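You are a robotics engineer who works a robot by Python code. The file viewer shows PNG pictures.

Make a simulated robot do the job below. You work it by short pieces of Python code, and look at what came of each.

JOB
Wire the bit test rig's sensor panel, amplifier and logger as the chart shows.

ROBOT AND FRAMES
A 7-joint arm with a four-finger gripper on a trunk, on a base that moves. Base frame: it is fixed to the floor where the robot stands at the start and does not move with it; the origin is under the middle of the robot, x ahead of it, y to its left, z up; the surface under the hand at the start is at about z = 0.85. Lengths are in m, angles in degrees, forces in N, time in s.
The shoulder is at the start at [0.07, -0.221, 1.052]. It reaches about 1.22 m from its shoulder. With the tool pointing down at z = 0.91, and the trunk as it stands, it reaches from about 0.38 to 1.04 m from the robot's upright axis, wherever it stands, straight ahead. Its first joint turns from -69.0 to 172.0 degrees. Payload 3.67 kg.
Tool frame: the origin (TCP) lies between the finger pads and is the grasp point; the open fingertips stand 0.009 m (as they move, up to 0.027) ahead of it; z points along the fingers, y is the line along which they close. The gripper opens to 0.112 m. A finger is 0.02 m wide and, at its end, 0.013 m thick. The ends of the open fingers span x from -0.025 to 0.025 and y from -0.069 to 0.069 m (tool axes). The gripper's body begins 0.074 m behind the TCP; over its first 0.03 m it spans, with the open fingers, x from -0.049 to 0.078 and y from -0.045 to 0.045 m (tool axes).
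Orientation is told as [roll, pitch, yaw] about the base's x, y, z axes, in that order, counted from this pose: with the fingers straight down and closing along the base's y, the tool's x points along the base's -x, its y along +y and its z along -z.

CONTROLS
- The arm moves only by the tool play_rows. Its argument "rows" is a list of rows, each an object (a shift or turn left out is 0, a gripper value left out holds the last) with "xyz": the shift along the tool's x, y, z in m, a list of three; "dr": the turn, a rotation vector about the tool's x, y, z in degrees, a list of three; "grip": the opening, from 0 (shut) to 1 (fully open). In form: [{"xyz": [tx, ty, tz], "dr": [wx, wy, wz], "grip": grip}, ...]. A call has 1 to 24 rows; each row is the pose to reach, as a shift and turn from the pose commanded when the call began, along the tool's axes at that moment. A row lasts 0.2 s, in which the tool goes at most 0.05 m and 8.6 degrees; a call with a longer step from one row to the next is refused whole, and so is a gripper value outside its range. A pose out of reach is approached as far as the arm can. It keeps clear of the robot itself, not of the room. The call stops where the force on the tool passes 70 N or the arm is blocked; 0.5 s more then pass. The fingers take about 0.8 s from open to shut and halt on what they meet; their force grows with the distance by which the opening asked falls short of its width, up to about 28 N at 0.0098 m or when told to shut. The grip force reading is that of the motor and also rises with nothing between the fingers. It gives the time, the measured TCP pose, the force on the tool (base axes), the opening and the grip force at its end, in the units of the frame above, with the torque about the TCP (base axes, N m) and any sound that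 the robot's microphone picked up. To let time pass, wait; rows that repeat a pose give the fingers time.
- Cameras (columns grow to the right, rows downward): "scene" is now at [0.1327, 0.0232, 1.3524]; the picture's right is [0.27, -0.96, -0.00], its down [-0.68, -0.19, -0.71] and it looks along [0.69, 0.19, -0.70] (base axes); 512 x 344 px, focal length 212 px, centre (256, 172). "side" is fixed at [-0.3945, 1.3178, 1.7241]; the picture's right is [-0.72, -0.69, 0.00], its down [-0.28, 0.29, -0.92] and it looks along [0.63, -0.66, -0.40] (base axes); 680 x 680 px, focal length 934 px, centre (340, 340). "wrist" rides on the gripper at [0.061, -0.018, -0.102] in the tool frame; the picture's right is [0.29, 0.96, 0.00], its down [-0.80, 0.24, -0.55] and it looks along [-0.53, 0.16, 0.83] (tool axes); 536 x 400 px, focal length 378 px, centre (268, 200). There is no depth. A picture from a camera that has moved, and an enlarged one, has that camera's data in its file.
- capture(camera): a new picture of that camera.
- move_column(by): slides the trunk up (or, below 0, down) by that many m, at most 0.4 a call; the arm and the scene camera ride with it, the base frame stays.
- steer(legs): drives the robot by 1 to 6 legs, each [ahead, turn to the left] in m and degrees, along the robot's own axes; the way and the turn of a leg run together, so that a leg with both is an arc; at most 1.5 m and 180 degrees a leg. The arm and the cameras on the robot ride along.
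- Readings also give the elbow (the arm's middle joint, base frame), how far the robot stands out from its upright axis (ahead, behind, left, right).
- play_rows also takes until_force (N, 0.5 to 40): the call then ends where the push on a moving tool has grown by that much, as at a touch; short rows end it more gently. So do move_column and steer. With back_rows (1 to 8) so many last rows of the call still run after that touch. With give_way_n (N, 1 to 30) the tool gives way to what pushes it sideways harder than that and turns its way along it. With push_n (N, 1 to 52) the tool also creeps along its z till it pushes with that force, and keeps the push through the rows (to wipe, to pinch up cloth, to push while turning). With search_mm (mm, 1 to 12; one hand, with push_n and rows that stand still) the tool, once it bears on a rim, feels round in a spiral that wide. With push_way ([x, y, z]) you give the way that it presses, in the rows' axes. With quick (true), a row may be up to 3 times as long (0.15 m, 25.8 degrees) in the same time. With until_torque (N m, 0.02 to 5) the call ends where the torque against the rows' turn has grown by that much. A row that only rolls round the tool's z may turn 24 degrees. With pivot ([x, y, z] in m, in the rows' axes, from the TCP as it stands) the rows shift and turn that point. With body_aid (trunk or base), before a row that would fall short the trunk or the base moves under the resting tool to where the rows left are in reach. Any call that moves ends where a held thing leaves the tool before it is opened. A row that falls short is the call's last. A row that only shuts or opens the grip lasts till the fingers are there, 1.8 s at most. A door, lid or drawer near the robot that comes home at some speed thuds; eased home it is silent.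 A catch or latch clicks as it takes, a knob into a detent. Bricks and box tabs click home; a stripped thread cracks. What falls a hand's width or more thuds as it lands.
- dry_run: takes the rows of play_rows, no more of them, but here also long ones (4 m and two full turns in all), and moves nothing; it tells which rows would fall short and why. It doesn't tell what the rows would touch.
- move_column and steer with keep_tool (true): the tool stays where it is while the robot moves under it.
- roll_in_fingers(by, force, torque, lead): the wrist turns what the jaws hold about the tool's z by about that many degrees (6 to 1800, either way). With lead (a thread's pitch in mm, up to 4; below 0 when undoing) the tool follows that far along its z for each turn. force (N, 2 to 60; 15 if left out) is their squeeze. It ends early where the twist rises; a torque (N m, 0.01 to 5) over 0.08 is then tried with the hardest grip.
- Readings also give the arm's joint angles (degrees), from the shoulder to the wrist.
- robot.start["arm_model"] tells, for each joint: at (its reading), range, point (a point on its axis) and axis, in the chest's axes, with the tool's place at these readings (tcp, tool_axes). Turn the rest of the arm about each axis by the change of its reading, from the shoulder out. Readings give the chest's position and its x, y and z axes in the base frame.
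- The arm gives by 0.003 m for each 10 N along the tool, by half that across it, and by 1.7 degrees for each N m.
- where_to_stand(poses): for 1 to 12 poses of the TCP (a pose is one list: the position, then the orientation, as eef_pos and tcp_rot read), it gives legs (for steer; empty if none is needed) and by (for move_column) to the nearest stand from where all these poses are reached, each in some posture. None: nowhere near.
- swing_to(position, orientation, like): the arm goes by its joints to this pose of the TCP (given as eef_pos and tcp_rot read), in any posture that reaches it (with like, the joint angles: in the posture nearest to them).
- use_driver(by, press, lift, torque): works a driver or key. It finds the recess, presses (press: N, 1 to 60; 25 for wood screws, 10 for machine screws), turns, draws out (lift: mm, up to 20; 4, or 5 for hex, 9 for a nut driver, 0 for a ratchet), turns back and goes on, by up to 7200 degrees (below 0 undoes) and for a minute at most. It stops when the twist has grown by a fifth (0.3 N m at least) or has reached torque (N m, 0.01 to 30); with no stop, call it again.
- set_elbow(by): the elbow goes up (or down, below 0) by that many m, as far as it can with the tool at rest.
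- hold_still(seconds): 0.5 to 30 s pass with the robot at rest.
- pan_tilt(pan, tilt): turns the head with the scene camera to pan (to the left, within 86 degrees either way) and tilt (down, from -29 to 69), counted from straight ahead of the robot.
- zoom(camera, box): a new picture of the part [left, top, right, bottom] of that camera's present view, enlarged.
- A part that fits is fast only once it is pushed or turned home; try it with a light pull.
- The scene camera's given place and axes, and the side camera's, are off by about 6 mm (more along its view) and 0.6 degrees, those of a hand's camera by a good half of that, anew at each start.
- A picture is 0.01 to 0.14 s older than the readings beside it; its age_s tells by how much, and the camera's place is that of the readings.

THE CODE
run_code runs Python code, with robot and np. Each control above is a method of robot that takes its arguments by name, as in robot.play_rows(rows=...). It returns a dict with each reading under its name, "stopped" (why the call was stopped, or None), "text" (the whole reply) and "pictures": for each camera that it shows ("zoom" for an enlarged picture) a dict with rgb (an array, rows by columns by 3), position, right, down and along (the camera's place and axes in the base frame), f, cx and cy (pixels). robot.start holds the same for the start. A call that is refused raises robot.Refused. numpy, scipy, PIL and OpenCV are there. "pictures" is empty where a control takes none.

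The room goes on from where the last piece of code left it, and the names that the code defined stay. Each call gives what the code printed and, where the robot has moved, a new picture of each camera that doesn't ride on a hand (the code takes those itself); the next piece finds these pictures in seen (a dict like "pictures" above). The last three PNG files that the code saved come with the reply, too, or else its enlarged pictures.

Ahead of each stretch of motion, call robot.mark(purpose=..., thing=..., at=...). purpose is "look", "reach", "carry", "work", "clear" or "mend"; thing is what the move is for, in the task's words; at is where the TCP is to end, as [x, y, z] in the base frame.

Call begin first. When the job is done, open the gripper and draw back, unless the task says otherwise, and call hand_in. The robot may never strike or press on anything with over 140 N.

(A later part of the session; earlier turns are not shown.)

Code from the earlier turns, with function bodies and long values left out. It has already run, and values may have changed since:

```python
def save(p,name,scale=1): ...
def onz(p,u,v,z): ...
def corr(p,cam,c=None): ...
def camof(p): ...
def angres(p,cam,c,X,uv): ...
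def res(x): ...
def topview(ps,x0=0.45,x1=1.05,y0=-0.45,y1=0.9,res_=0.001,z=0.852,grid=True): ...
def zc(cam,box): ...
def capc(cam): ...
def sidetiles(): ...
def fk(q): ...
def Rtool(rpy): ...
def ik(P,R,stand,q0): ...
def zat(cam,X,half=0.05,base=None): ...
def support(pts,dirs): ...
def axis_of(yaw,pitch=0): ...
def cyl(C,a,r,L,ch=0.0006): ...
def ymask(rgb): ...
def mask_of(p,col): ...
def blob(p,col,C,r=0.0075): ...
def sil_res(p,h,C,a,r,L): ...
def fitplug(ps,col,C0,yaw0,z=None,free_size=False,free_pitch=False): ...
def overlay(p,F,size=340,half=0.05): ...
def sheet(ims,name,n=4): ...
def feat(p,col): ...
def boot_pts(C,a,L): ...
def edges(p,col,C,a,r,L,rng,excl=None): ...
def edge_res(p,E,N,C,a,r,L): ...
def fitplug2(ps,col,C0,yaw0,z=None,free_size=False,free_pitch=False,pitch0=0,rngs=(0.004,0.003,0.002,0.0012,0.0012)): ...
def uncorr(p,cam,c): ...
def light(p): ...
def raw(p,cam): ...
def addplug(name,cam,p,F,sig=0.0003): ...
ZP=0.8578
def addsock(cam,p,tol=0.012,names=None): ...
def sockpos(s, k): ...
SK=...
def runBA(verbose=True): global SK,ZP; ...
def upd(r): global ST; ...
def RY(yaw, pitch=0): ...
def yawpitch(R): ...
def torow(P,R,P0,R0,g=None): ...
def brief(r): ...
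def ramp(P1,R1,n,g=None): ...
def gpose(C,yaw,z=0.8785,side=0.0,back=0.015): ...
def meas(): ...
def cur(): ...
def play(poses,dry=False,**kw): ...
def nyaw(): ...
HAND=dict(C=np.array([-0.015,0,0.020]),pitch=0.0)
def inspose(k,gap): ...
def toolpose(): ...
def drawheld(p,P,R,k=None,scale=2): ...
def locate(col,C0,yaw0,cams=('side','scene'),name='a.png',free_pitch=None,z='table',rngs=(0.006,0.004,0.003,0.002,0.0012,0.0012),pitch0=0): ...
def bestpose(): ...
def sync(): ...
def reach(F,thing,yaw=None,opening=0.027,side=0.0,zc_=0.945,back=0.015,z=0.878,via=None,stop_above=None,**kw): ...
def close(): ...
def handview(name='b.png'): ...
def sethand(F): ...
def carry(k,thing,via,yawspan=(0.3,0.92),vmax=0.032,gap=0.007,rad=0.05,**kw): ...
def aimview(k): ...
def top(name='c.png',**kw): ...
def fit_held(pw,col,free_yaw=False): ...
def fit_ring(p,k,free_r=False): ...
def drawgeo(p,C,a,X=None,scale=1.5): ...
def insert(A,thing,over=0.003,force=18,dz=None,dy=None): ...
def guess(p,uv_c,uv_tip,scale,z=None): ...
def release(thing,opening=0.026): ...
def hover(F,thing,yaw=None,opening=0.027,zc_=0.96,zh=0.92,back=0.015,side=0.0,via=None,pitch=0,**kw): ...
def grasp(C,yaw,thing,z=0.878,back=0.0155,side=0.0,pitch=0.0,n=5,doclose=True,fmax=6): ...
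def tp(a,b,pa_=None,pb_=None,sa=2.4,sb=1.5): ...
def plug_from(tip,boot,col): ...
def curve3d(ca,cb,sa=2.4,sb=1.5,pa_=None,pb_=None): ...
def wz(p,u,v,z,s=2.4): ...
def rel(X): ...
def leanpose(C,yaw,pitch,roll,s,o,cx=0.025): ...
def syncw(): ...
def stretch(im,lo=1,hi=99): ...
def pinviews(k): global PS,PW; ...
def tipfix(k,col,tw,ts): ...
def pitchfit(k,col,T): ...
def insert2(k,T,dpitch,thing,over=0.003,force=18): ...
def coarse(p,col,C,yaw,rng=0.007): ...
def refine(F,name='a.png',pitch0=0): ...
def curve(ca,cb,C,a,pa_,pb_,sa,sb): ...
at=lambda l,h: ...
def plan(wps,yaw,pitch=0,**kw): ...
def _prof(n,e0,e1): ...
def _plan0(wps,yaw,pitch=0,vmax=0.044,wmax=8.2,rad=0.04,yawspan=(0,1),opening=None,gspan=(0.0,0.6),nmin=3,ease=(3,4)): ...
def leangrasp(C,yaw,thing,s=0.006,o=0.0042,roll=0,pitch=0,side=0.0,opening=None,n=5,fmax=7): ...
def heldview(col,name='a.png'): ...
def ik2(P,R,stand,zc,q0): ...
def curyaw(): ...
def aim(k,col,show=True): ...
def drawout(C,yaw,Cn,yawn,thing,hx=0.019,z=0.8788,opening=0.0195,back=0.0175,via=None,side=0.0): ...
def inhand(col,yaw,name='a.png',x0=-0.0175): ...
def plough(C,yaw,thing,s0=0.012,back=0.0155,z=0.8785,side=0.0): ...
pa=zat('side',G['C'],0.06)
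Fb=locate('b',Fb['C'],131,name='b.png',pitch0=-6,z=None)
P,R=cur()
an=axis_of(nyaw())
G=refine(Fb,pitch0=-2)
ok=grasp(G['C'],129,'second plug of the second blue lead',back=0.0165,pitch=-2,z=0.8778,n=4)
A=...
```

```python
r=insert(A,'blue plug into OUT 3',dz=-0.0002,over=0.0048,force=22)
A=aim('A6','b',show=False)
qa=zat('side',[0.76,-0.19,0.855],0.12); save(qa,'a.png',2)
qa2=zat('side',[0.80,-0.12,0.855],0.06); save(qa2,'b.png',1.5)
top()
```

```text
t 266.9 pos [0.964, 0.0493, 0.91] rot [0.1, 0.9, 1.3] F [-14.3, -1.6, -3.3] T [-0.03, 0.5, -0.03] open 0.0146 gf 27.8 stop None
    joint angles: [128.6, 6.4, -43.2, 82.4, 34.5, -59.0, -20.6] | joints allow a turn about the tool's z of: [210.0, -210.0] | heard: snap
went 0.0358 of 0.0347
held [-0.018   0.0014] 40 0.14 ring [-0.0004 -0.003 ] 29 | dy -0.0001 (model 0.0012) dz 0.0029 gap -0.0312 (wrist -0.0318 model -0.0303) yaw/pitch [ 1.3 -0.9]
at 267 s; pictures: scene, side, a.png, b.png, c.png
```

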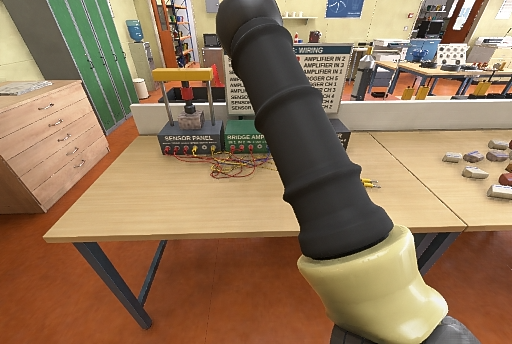

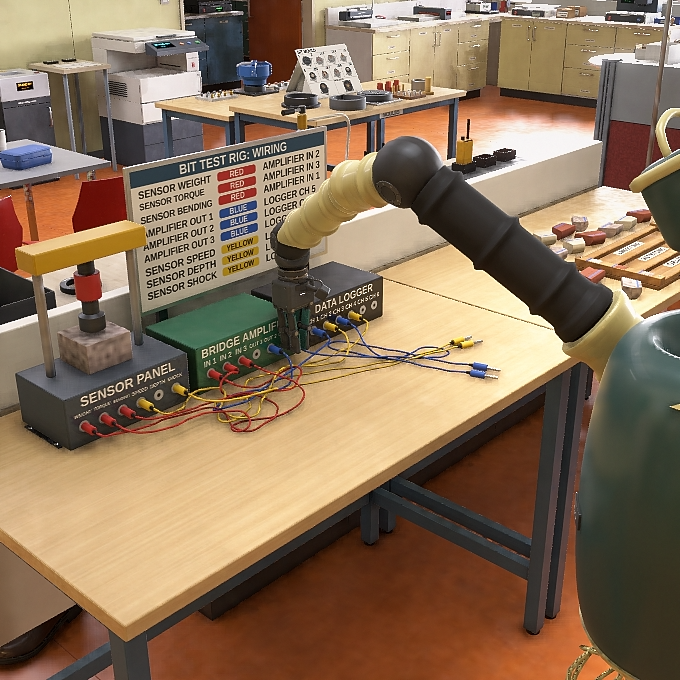

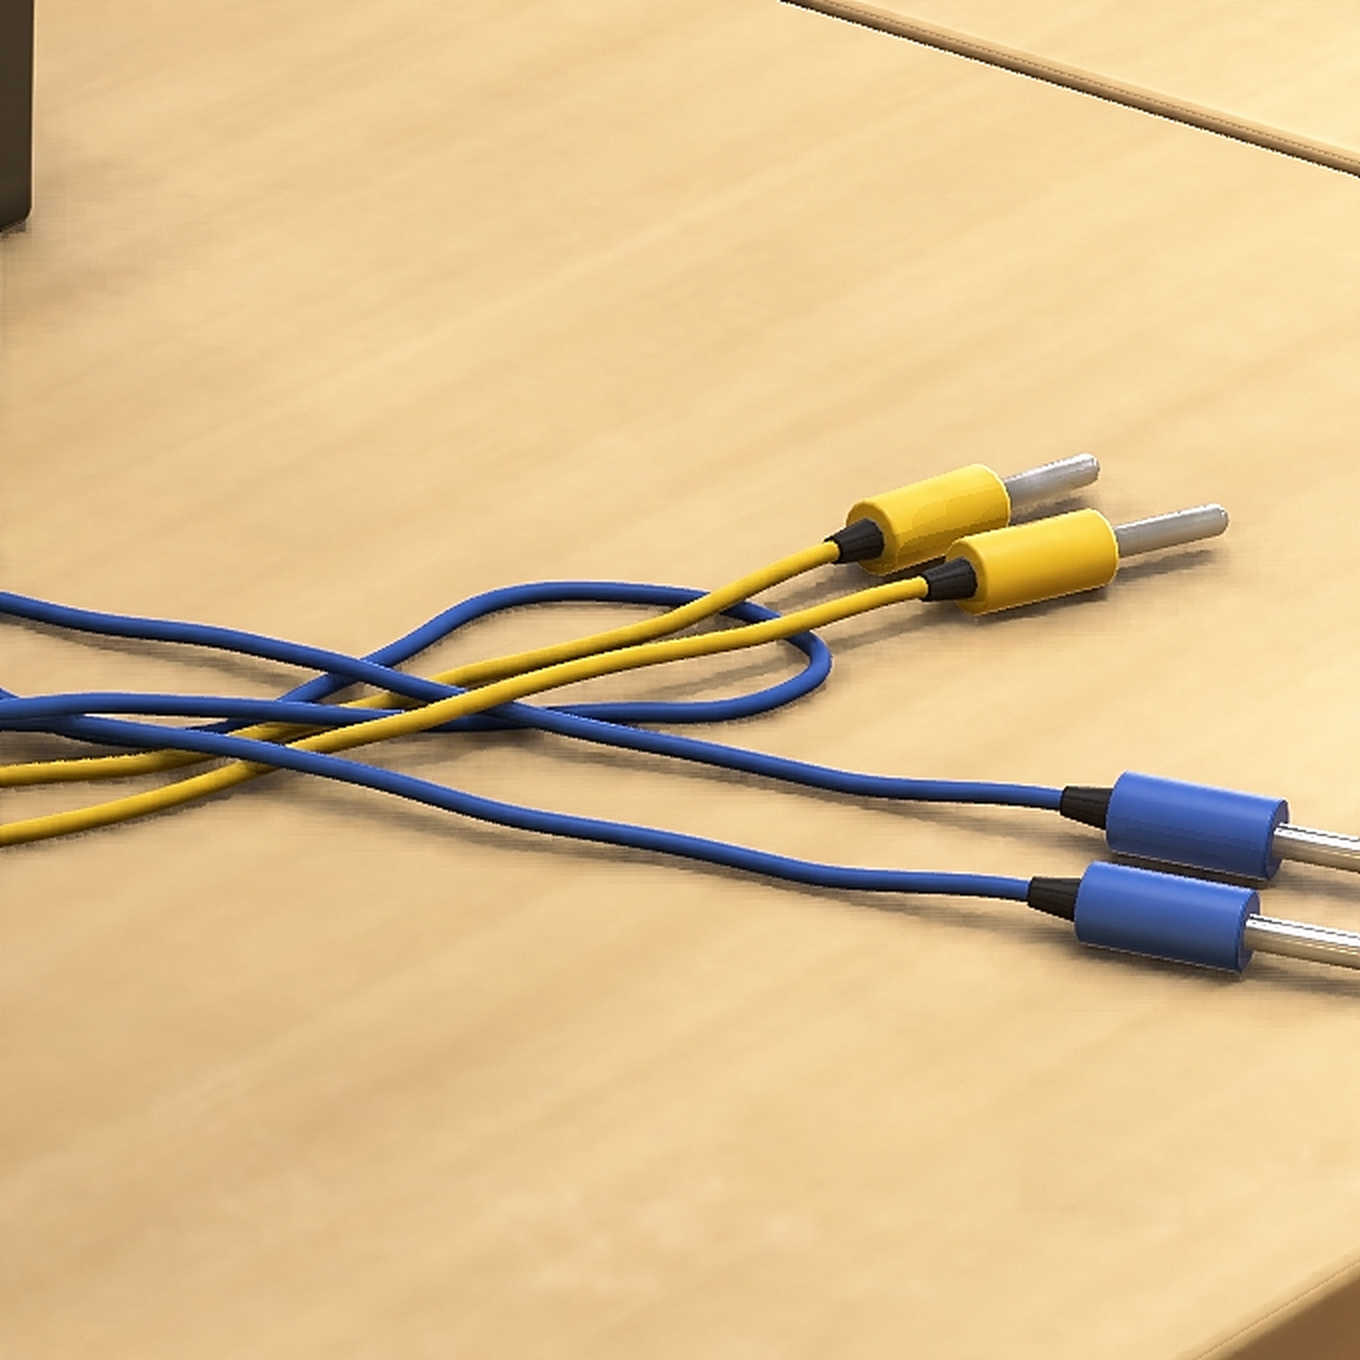

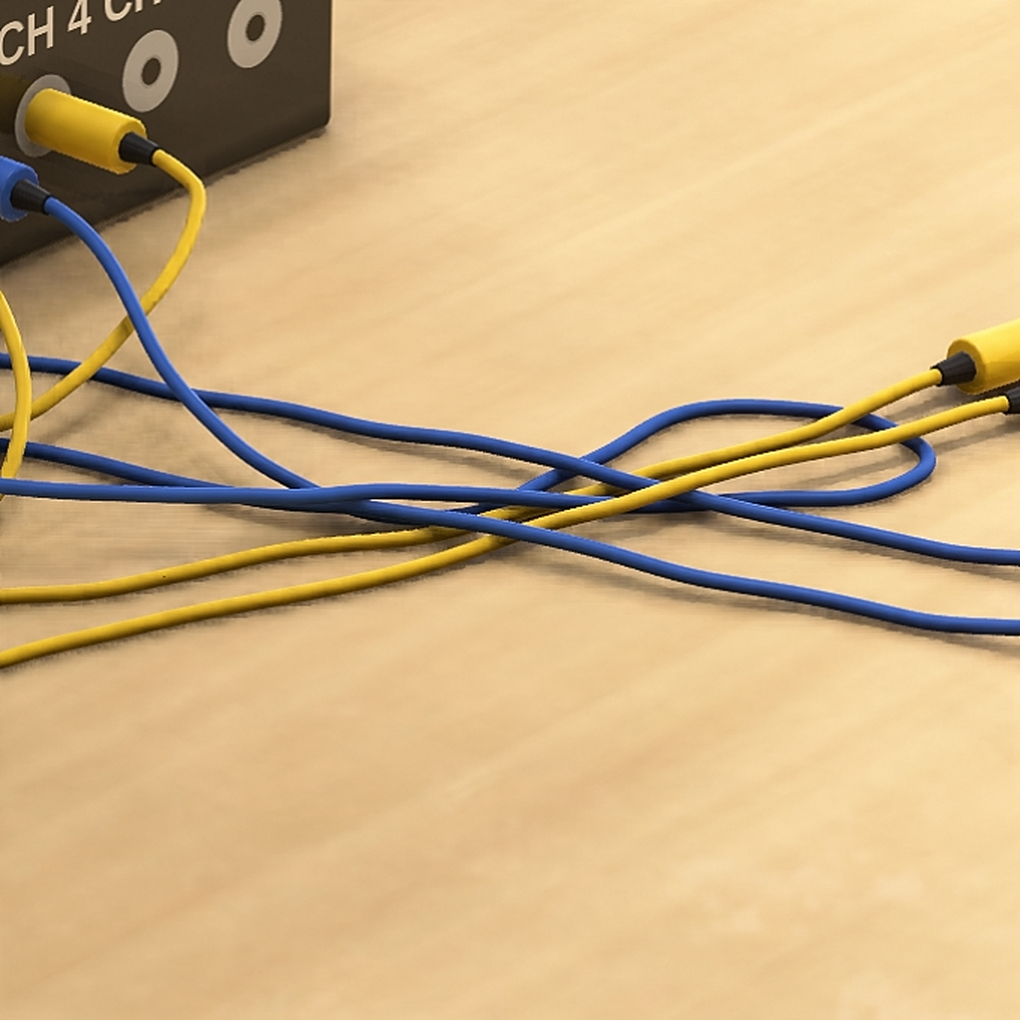

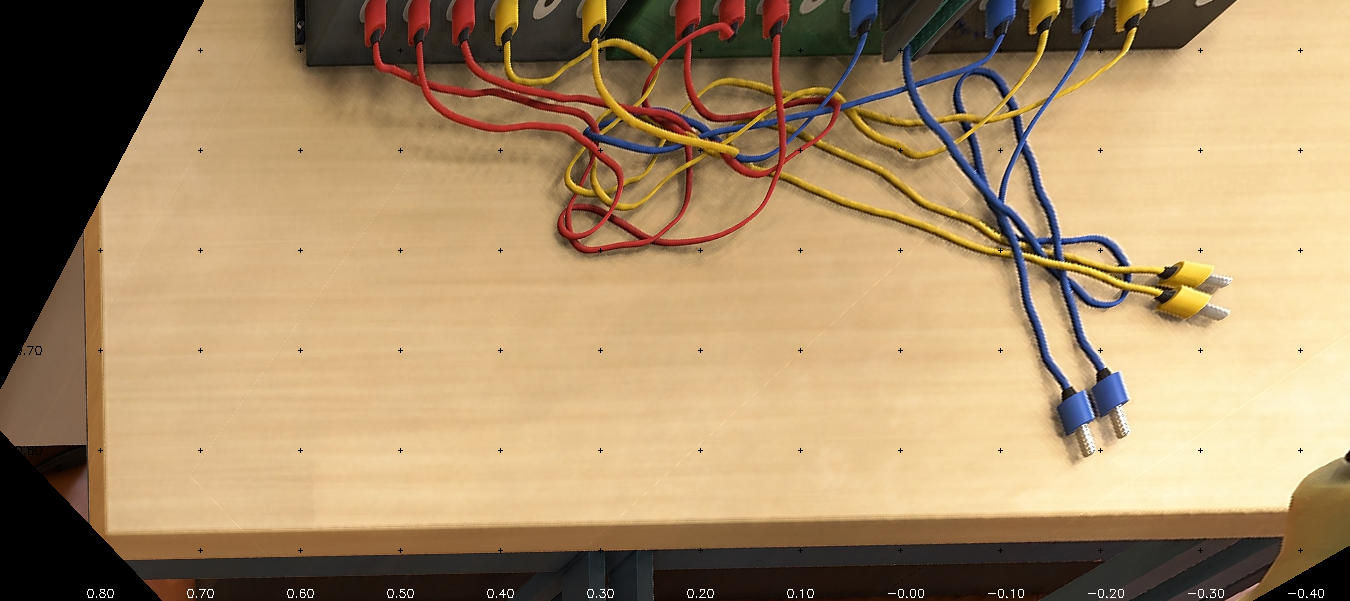

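```python
FL=locate('b',[0.632,-0.165],-163,name='a.png',cams=('side',))
FR=locate('b',[0.653,-0.198],-163,name='b.png',cams=('side',))
a=axis_of(FL['yaw']); e=np.cross([0,0,1.],a); d=FR['C']-FL['C']; print(d@a,d@e)
P0,R0=cur()
for yw in (190,197,-163):
    Pg,Rg=gpose(FL['C'],yw,0.878,0,0.016)
    pp=[(np.array([0.94,0.05,0.96]),R0,None),(np.array([0.8,-0.05,0.96]),RY(yw/2),None),(Pg+[0,0,0.08],Rg,None),(Pg,Rg,None)]
    print(yw,robot.dry_run(rows=[torow(P,R,P0,R0,g) for P,R,g in pp])['text'])
```

```text
b [ 0.6323 -0.1673  0.8569] yaw -162.7 pitch 0.0 rms 0.14 [81]
b [ 0.6501 -0.2004  0.8569] yaw -163.5 pitch 0.0 rms 0.13 [81]
-0.007155094405018587 0.036889568872897516
190 every row is in reach
197 every row is in reach
-163 every row is in reach
at 267 s; pictures: scene, side, a.png, b.png
```

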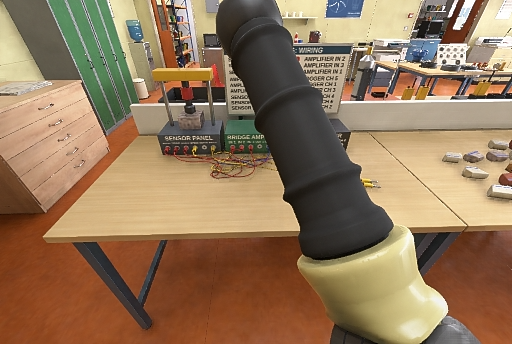

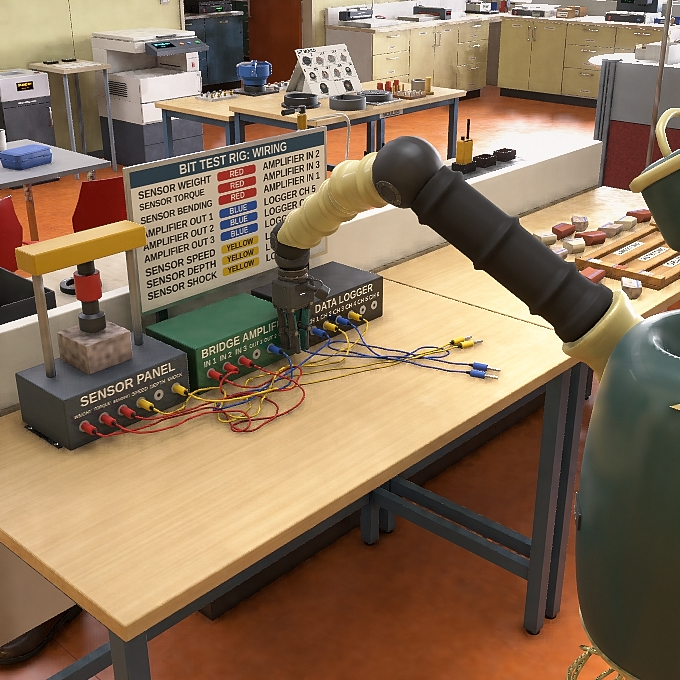

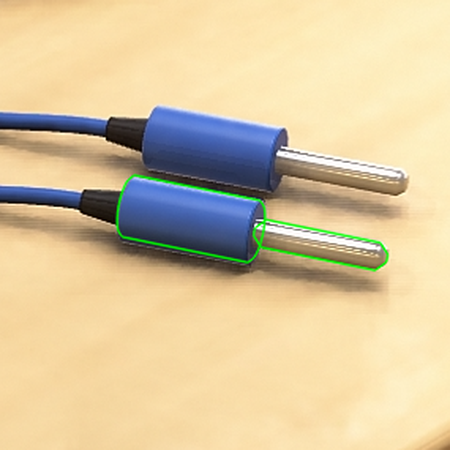

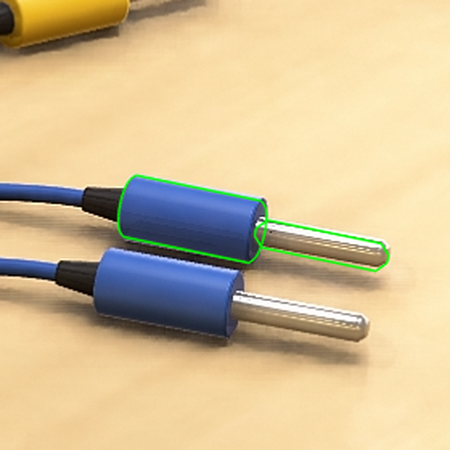

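```python
r=release('blue plug in OUT 3',0.025)
r=hover(FL,'first plug of the last blue lead',yaw=-162.7,opening=0.025,back=0.016,zh=0.915,zc_=0.96)
G=refine(FL)
qa=zat('side',sockpos(SK,'A4')+[-0.06,-0.04,-0.01],0.12); save(qa,'b.png',1.5)
```

```text
t 268.1 pos [0.964, 0.0485, 0.9117] rot [0.0, -0.2, 1.2] F [0.1, 0.2, 0.3] T [0.01, 0.0, -0.03] open 0.0245 gf 0.1 stop None
    joint angles: [129.0, 6.1, -43.2, 83.1, 34.9, -57.7, -20.7] | joints allow a turn about the tool's z of: [210.0, -210.0]
t 273.4 pos [0.6476, -0.1615, 0.9171] rot [0.1, -0.2, -163.0] F [-0.4, 0.0, -0.5] T [-0.01, 0.03, 0.03] open 0.0245 gf 0.0 stop None
    joint angles: [124.1, -5.0, -76.2, 127.6, 66.6, -62.5, 85.4] | joints allow a turn about the tool's z of: [90.0, -320.0]
refined [ 0.6285 -0.1689  0.8569] yaw -163.5 rms 0.19 [59] shift [-0.0039 -0.0016 -0.    ] in tool [-0.0194  0.0014  0.0598]
at 273 s; pictures: scene, side, a.png, b.png
```

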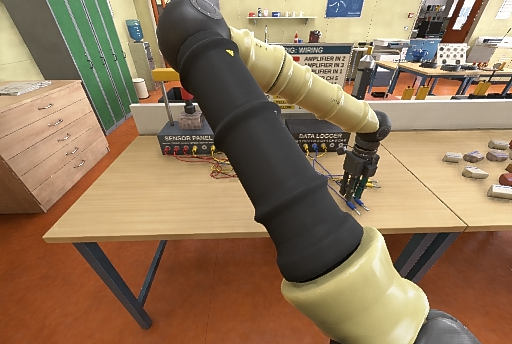

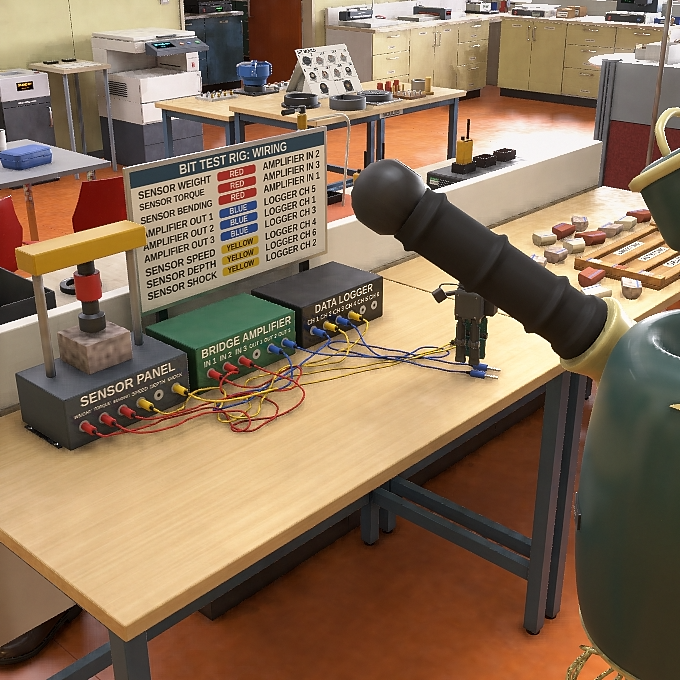

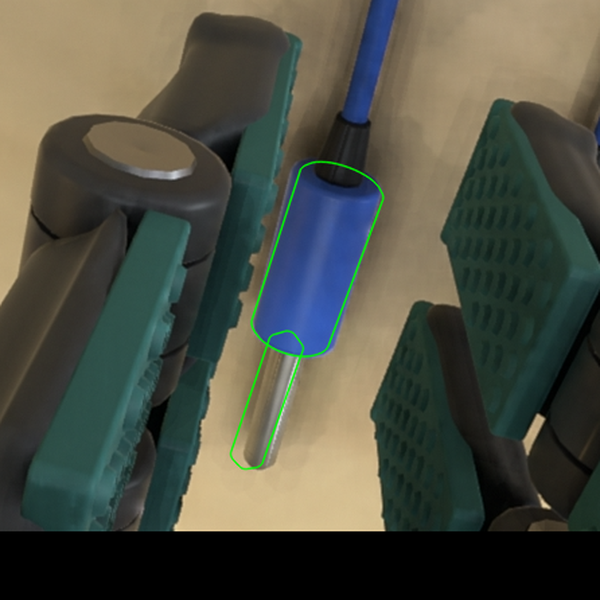

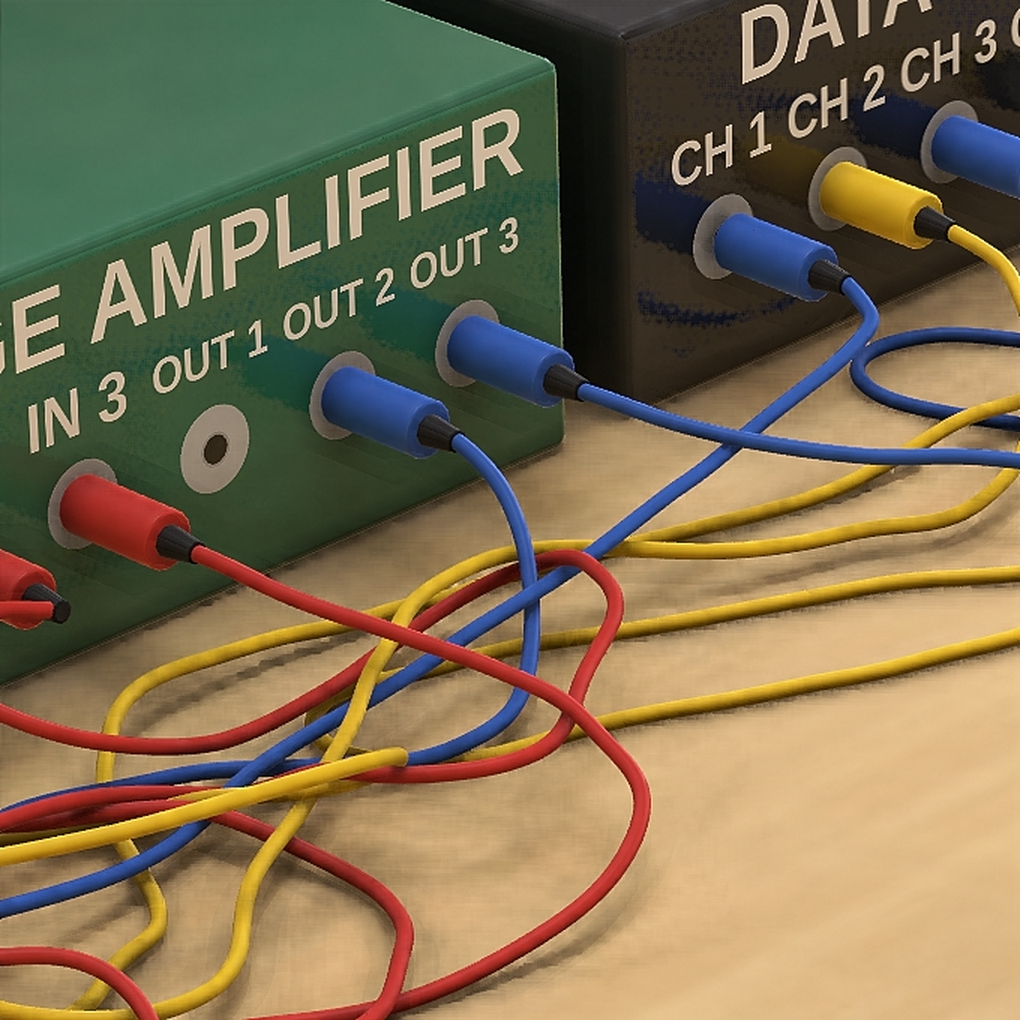

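```python
ok=grasp(G['C'],-161.5,'first plug of the last blue lead',back=0.016,n=4)
print(ok); x=heldview('b')
if ok:
    HAND['C'][2]=float(np.clip(HAND['C'][2],0.020,0.0215))
    r=carry('A4','blue plug to OUT 1',[[0.652,-0.155,0.95],[0.73,-0.07,0.995],[0.82,0.06,0.98],[0.907,0.131,0.955]],yawspan=(0.06,0.68),vmax=0.032)
    A=aim('A4','b'); top()
```

```text
t 274.6 pos [0.6453, -0.163, 0.8775] rot [-0.3, -0.1, -161.4] F [-0.3, 0.6, 2.8] T [-0.03, -0.1, 0.03] open 0.0242 gf 0.0 stop None
    joint angles: [122.8, -2.7, -72.9, 128.5, 70.5, -59.5, 81.1] | joints allow a turn about the tool's z of: [90.0, -330.0]
plug in tool [-0.016   0.0005  0.0209]
t 275.2 pos [0.6444, -0.1637, 0.8773] rot [-0.2, 0.0, -161.4] F [0.0, -1.2, 2.7] T [-0.05, -0.07, -0.04] open 0.0147 gf 28.1 stop None
    mean force: [-0.09, -0.14, 3.15] | joint angles: [122.8, -2.7, -72.8, 128.5, 70.7, -59.4, 81.0] | joints allow a turn about the tool's z of: [90.0, -330.0]
hand {'C': array([-0.0155,  0.    ,  0.0205]), 'pitch': 0.0}
True
held [-0.0151  0.0017  0.    ] 41 0.00010073995570510667
t 278.9 pos [0.7479, -0.045, 0.9911] rot [0.2, -0.1, -61.3] F [-0.2, -0.8, -0.6] T [-0.01, -0.02, 0.0] open 0.0147 gf 27.8 stop None
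    joint angles: [139.4, -8.7, -60.2, 115.3, 47.0, -58.3, 15.8] | joints allow a turn about the tool's z of: [170.0, -240.0]
t 282.5 pos [0.9276, 0.132, 0.9085] rot [0.3, -0.1, 0.9] F [0.5, -0.3, 0.4] T [-0.01, 0.03, 0.0] open 0.0147 gf 28.0 stop None
    joint angles: [130.3, -0.5, -39.6, 87.8, 36.6, -56.1, -16.2] | joints allow a turn about the tool's z of: [200.0, -220.0]
held [-0.0151  0.0015] 41 0.08 ring [-0.     -0.0014] 50 | dy -0.0011 (model 0.0006) dz 0.0017 gap 0.0049 (wrist 0.0043 model 0.0059) yaw/pitch [ 0.9 -0. ]
at 282 s; pictures: scene, side, a.png, c.png
```

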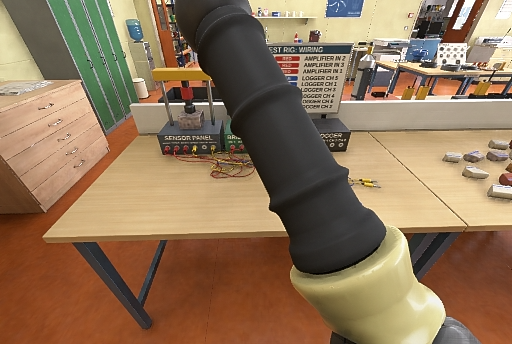

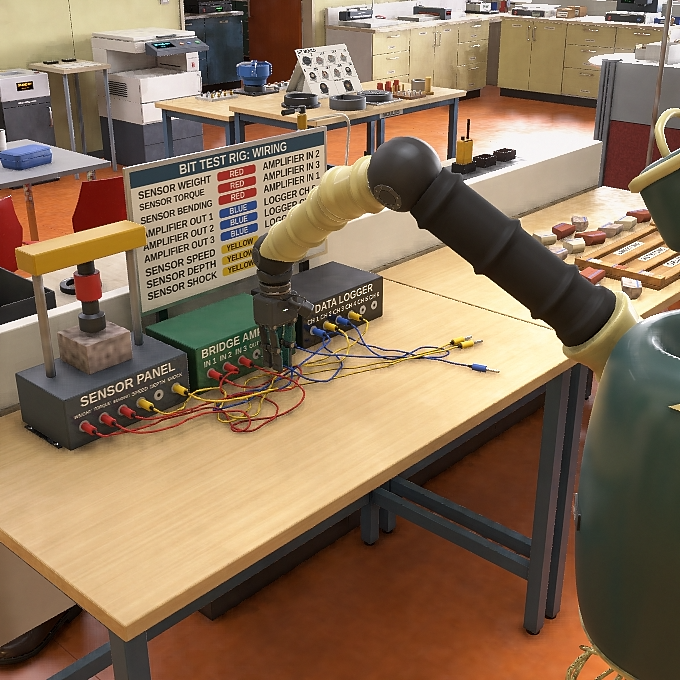

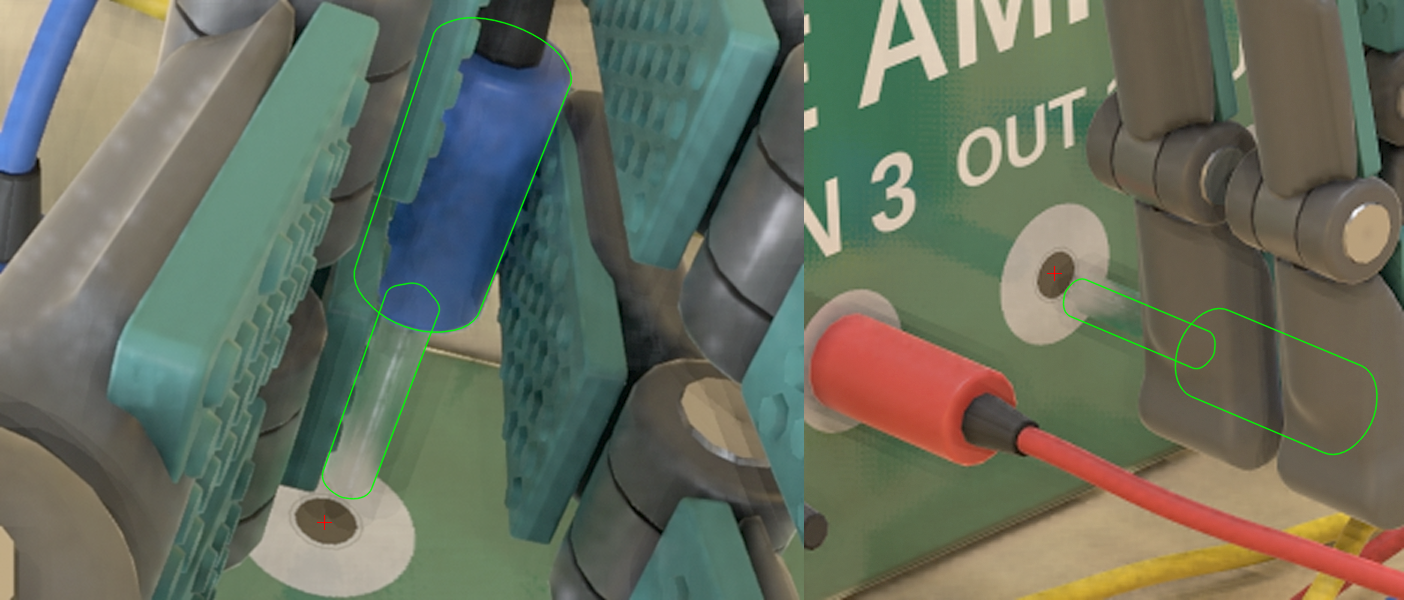

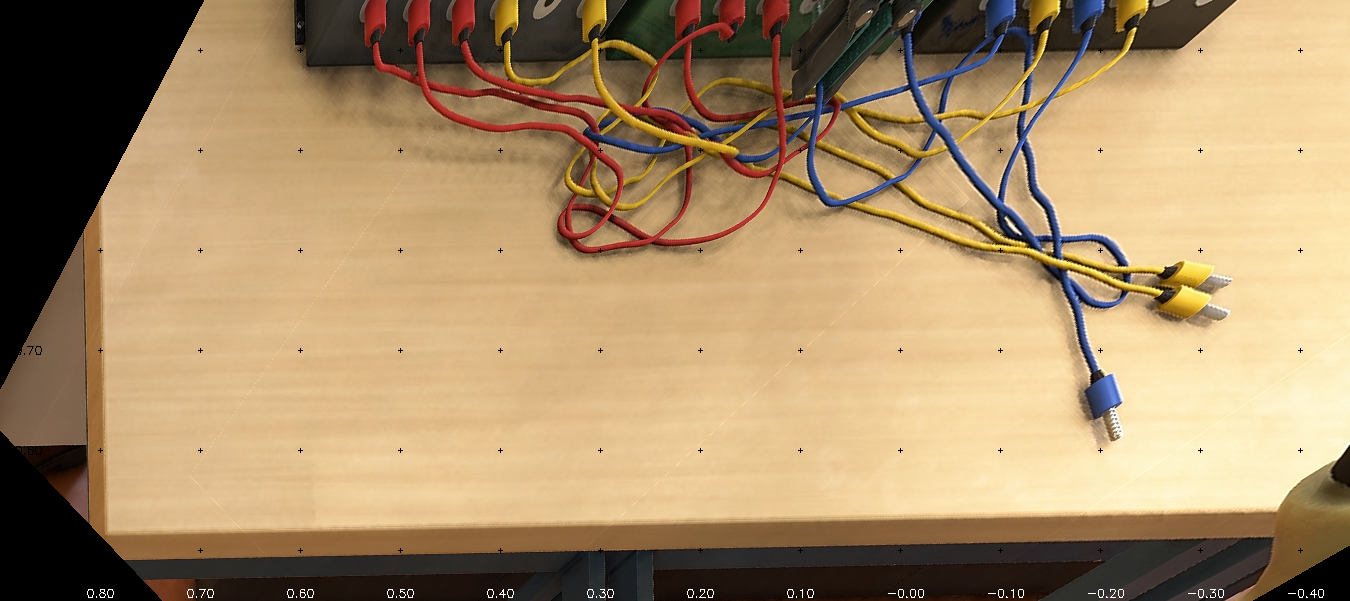

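```python
r=insert(A,'blue plug into OUT 1',dz=0.0011,over=0.0045,force=22)
A=aim('A4','b',show=False)
FN=locate('y',[0.742,-0.27],-112,name='a.png')
FF=locate('y',[0.767,-0.275],-100,name='b.png')
a=axis_of(FN['yaw']); e=np.cross([0,0,1.],a); d=FF['C']-FN['C']; print(d@a,d@e)
qa=zat('side',[0.76,-0.22,0.855],0.09); save(qa,'c.png',1.6)
```

```text
t 284.8 pos [0.9637, 0.132, 0.9101] rot [0.3, 0.7, 1.0] F [-11.5, 2.4, -3.6] T [0.05, 0.31, 0.09] open 0.0147 gf 28.0 stop None
    joint angles: [127.0, 1.5, -40.8, 80.7, 36.5, -60.2, -15.1] | joints allow a turn about the tool's z of: [200.0, -210.0] | heard: snap
went 0.0355 of 0.0349
held [-0.0151  0.0013] 40 0.15 ring [ 0.001  -0.0012] 25 | dy -0.0002 (model 0.0010) dz 0.0001 gap -0.0300 (wrist -0.0304 model -0.0294) yaw/pitch [ 1.  -0.7]
y [ 0.7415 -0.2734  0.8569] yaw -111.3 pitch -0.4 rms 0.09 [77, 50]
y [ 0.7684 -0.2758  0.8569] yaw -99.9 pitch -0.1 rms 0.14 [67, 72]
-0.007543729646239706 0.025896203361616757
at 285 s; pictures: scene, side, a.png, b.png, c.png
```

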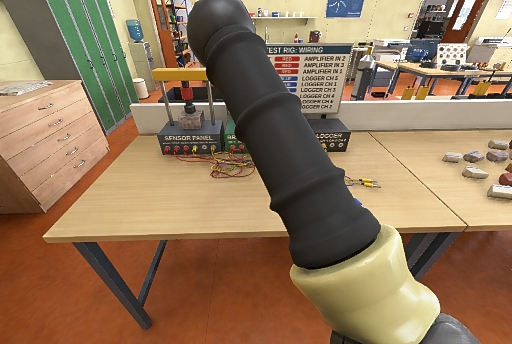

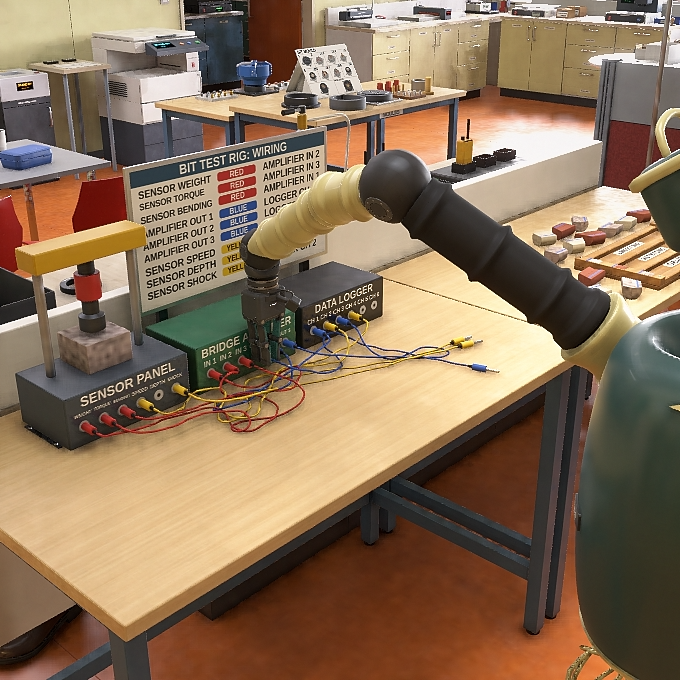

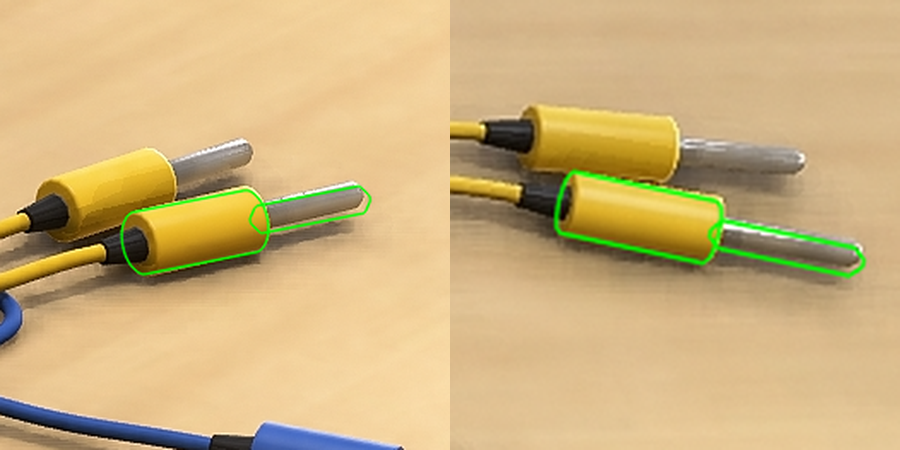

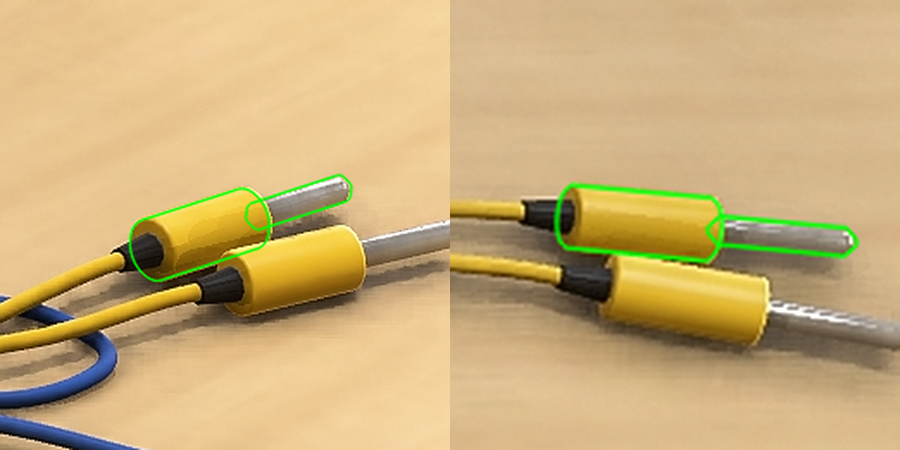

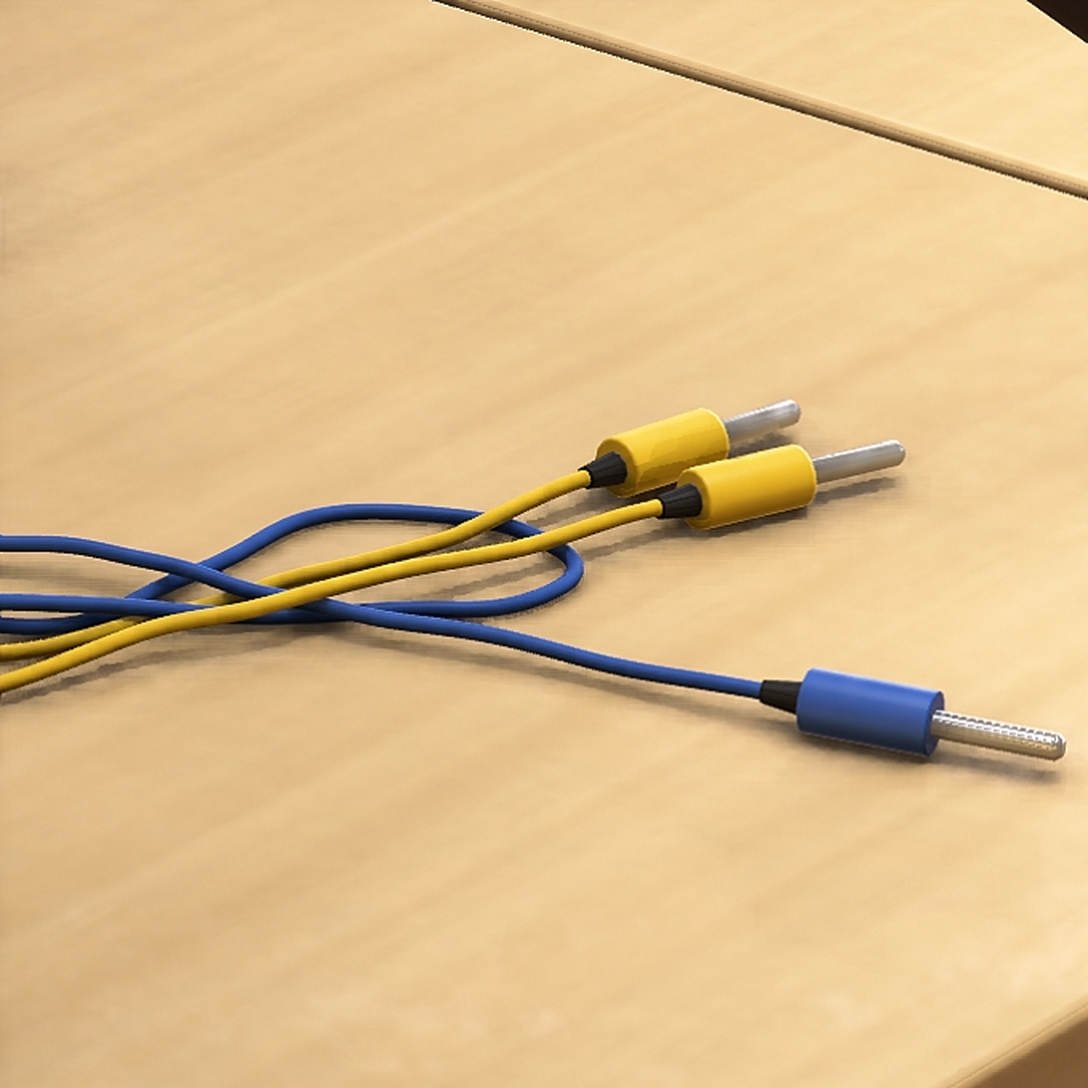

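```python
r=release('blue plug in OUT 1',0.0215)
r=hover(FF,'first plug of the last yellow lead',yaw=-103,opening=0.0215,back=0.016,side=0.001,zh=0.917,zc_=0.965)
G=refine(FF)
p=zc('wrist',[110,20,430,320]); save(p,'b.png',1.7); pw_=p
```

```text
t 285.7 pos [0.9637, 0.1322, 0.9111] rot [0.1, 0.1, 1.2] F [-0.1, -0.1, -0.2] T [0.02, 0.0, 0.02] open 0.0212 gf 0.1 stop None
    joint angles: [127.4, 1.1, -40.9, 81.3, 36.4, -59.4, -15.2] | joints allow a turn about the tool's z of: [200.0, -210.0]
t 289.6 pos [0.7751, -0.2617, 0.9206] rot [0.0, -0.2, -102.6] F [-0.3, 0.6, 1.1] T [0.01, 0.01, 0.0] open 0.0212 gf 0.0 stop None
    joint angles: [130.0, 11.4, -71.7, 105.9, 53.6, -58.4, 37.4] | joints allow a turn about the tool's z of: [140.0, -260.0]
refined [ 0.7707 -0.2798  0.8569] yaw -99.7 rms 0.22 [12] shift [ 0.0023 -0.004   0.    ] in tool [-0.0176  0.0007  0.0636]
at 290 s; pictures: scene, side, a.png, b.png
```

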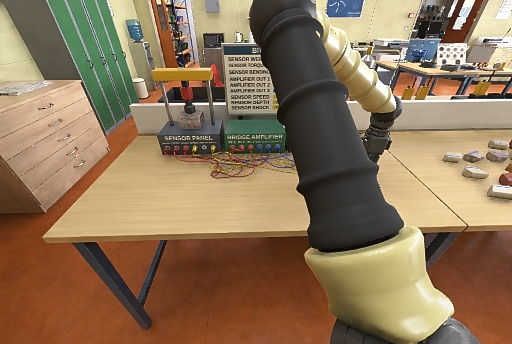

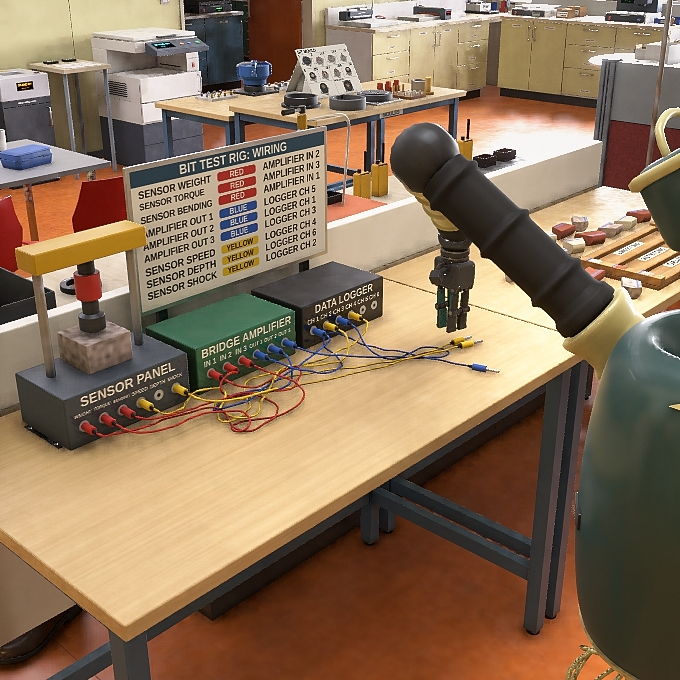

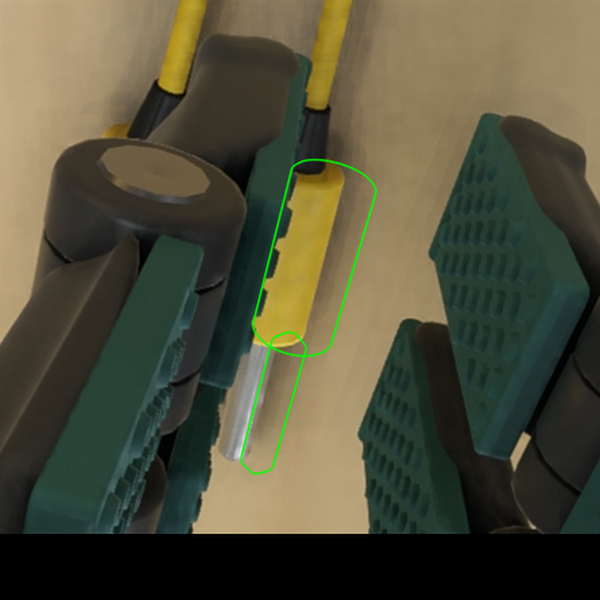

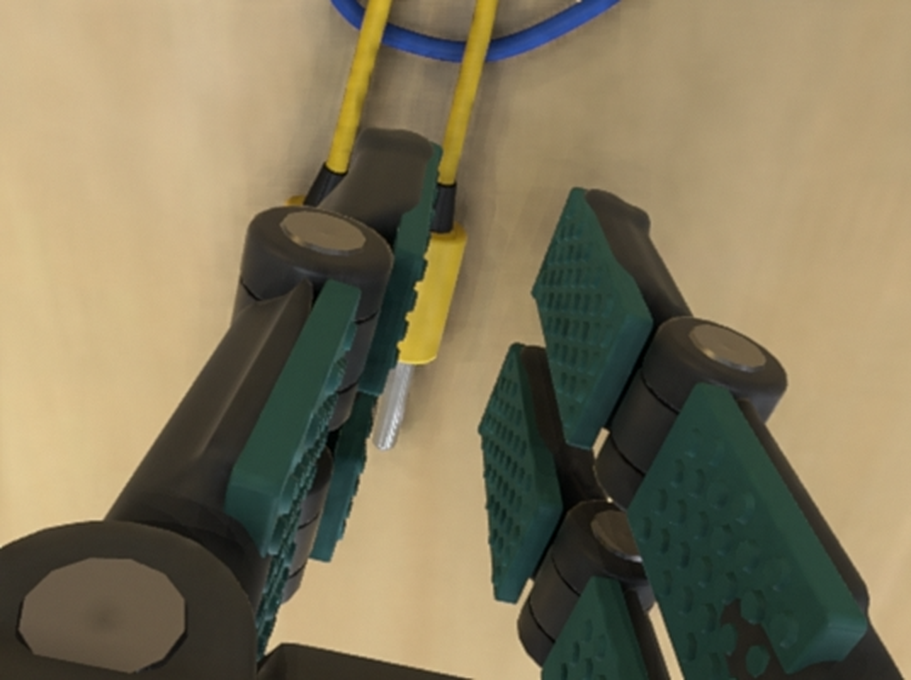

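```python
s=1.7; Pb,Rb=bestpose(); Pt,Rt=toolpose(); corr=-Rt[:,1]*0.0015+np.r_[(Pb-Pt)[:2],0]
f=lambda u,v,z=ZP: onz(pw_,u/s,v/s,z)+corr
bF=f(448,184); tF=f(388,439); bN=f(337,170)
a=(tF-bF); print('len',np.linalg.norm(a),'yaw',np.degrees(np.arctan2(a[1],a[0]))); a/=np.linalg.norm(a)
C1=bF+a*0.026; C2=tF-a*0.042; print(C1,C2,FF['C'])
CF=(C1+C2)/2; e=np.cross([0,0,1.],a)
print('in tool',Rb.T@(CF-Pb))
for nm,X in (('bN',bN),('cN1',f(352,100,0.857)),('cN2',f(372,30,0.857)),('cF',f(465,100,0.856)),('blue',f(430,48,0.852))): print(nm,np.round([(X-CF)@a*1e3,(X-CF)@e*1e3],1))
print(Pb,Pt,cur()[0])
```

```text
len 0.0655127615993692 yaw -98.64385373710867
[ 0.7659 -0.2798  0.8569] [ 0.7663 -0.2773  0.8569] [ 0.7684 -0.2758  0.8569]
in tool [-0.0175 -0.0041  0.0636]
bN [-22.4 -22.5]
cN1 [-36.7 -21.8]
cN2 [-49.9 -20.2]
cF [-41.5  -0.5]
blue [-48.4  -9.1]
[ 0.774  -0.2623  0.9205] [ 0.7729 -0.2629  0.9204] [ 0.7734 -0.2605  0.917 ]
at 290 s; pictures: none, as the robot has not moved
```

```python
ok=grasp(CF,-102.5,'first plug of the last yellow lead',back=0.016,side=0.0018,n=5)
print(ok); x=heldview('y')
pa=zat('side',CF,0.06); save(pa,'b.png',1.2); handview('c.png')
```

```text
t 290.9 pos [0.7717, -0.263, 0.8819] rot [0.0, -0.4, -102.5] F [-0.2, 0.6, 11.7] T [-0.03, 0.15, 0.0] open 0.0225 gf 0.9 stop None
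    joint angles: [128.4, 13.1, -69.2, 106.9, 55.7, -55.1, 35.8] | joints allow a turn about the tool's z of: [140.0, -270.0]
plug in tool [-0.0167 -0.001   0.026 ]
False
Traceback (most recent call last):
  File "code122", line 2, in <module>
    print(ok); x=heldview('y')
                 ~~~~~~~~^^^^^
  File "code71", line 13, in heldview
    Pt,Rt=toolpose(); pw=zat('wrist',Pt+Rt@(HAND['C']+[-0.016,0,0]),0.032); x,(C,aa),n,e=fit_held(pw,col); print('held',x,n,e)
                         ~~~^^^^^^^^^^^^^^^^^^^^^^^^^^^^^^^^^^^^^^^^^^^^^^
  File "code12", line 4, in zat
    b=base if base is not None else capc(cam)
                                    ~~~~^^^^^
  File "code8", line 69, in capc
    p=robot.capture(camera=cam)['pictures'][cam]; p['cam']=cam; return corr(p,cam)
                                                                       ~~~~^^^^^^^
TypeError: 'numpy.ndarray' object is not callable
at 291 s; pictures: scene, side
```

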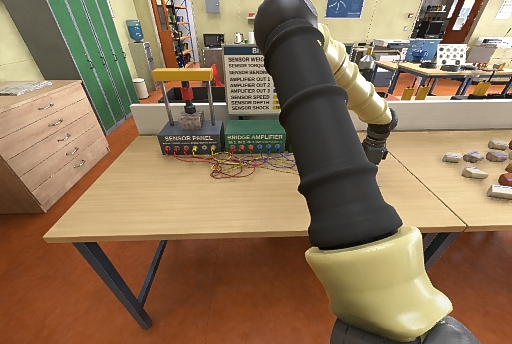

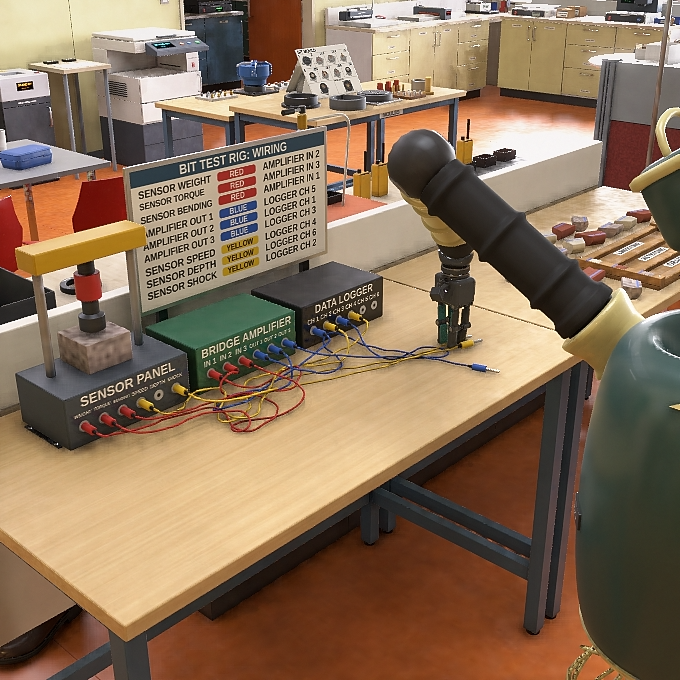

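```python
import linecache,ast
src=''.join(linecache.getlines('code8'))
for nd in ast.parse(src).body:
    if isinstance(nd,ast.FunctionDef) and nd.name=='corr': print(ast.get_source_segment(src,nd))
import re
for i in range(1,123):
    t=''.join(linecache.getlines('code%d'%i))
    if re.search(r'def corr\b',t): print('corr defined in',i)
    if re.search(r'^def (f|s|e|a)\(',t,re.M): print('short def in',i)
```

```text
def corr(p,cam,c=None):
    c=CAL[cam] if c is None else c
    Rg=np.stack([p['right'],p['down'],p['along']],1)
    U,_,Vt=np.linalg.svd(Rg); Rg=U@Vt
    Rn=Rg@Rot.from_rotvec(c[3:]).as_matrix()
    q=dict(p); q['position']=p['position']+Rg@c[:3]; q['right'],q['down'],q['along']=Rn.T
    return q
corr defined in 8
at 291 s; pictures: none, as the robot has not moved
```

```python
for nd in ast.parse(src).body:
    if isinstance(nd,ast.FunctionDef) and nd.name=='corr': exec(ast.get_source_segment(src,nd),globals())
pa=zat('side',CF,0.06); save(pa,'b.png',1.5)
p=zc('wrist',[110,20,430,320]); save(p,'a.png',1.9); pw_=p
print(bestpose()[0],cur()[0])
```

```text
[ 0.7707 -0.2623  0.8828] [ 0.7713 -0.2633  0.878 ]
at 291 s; pictures: b.png, a.png
```

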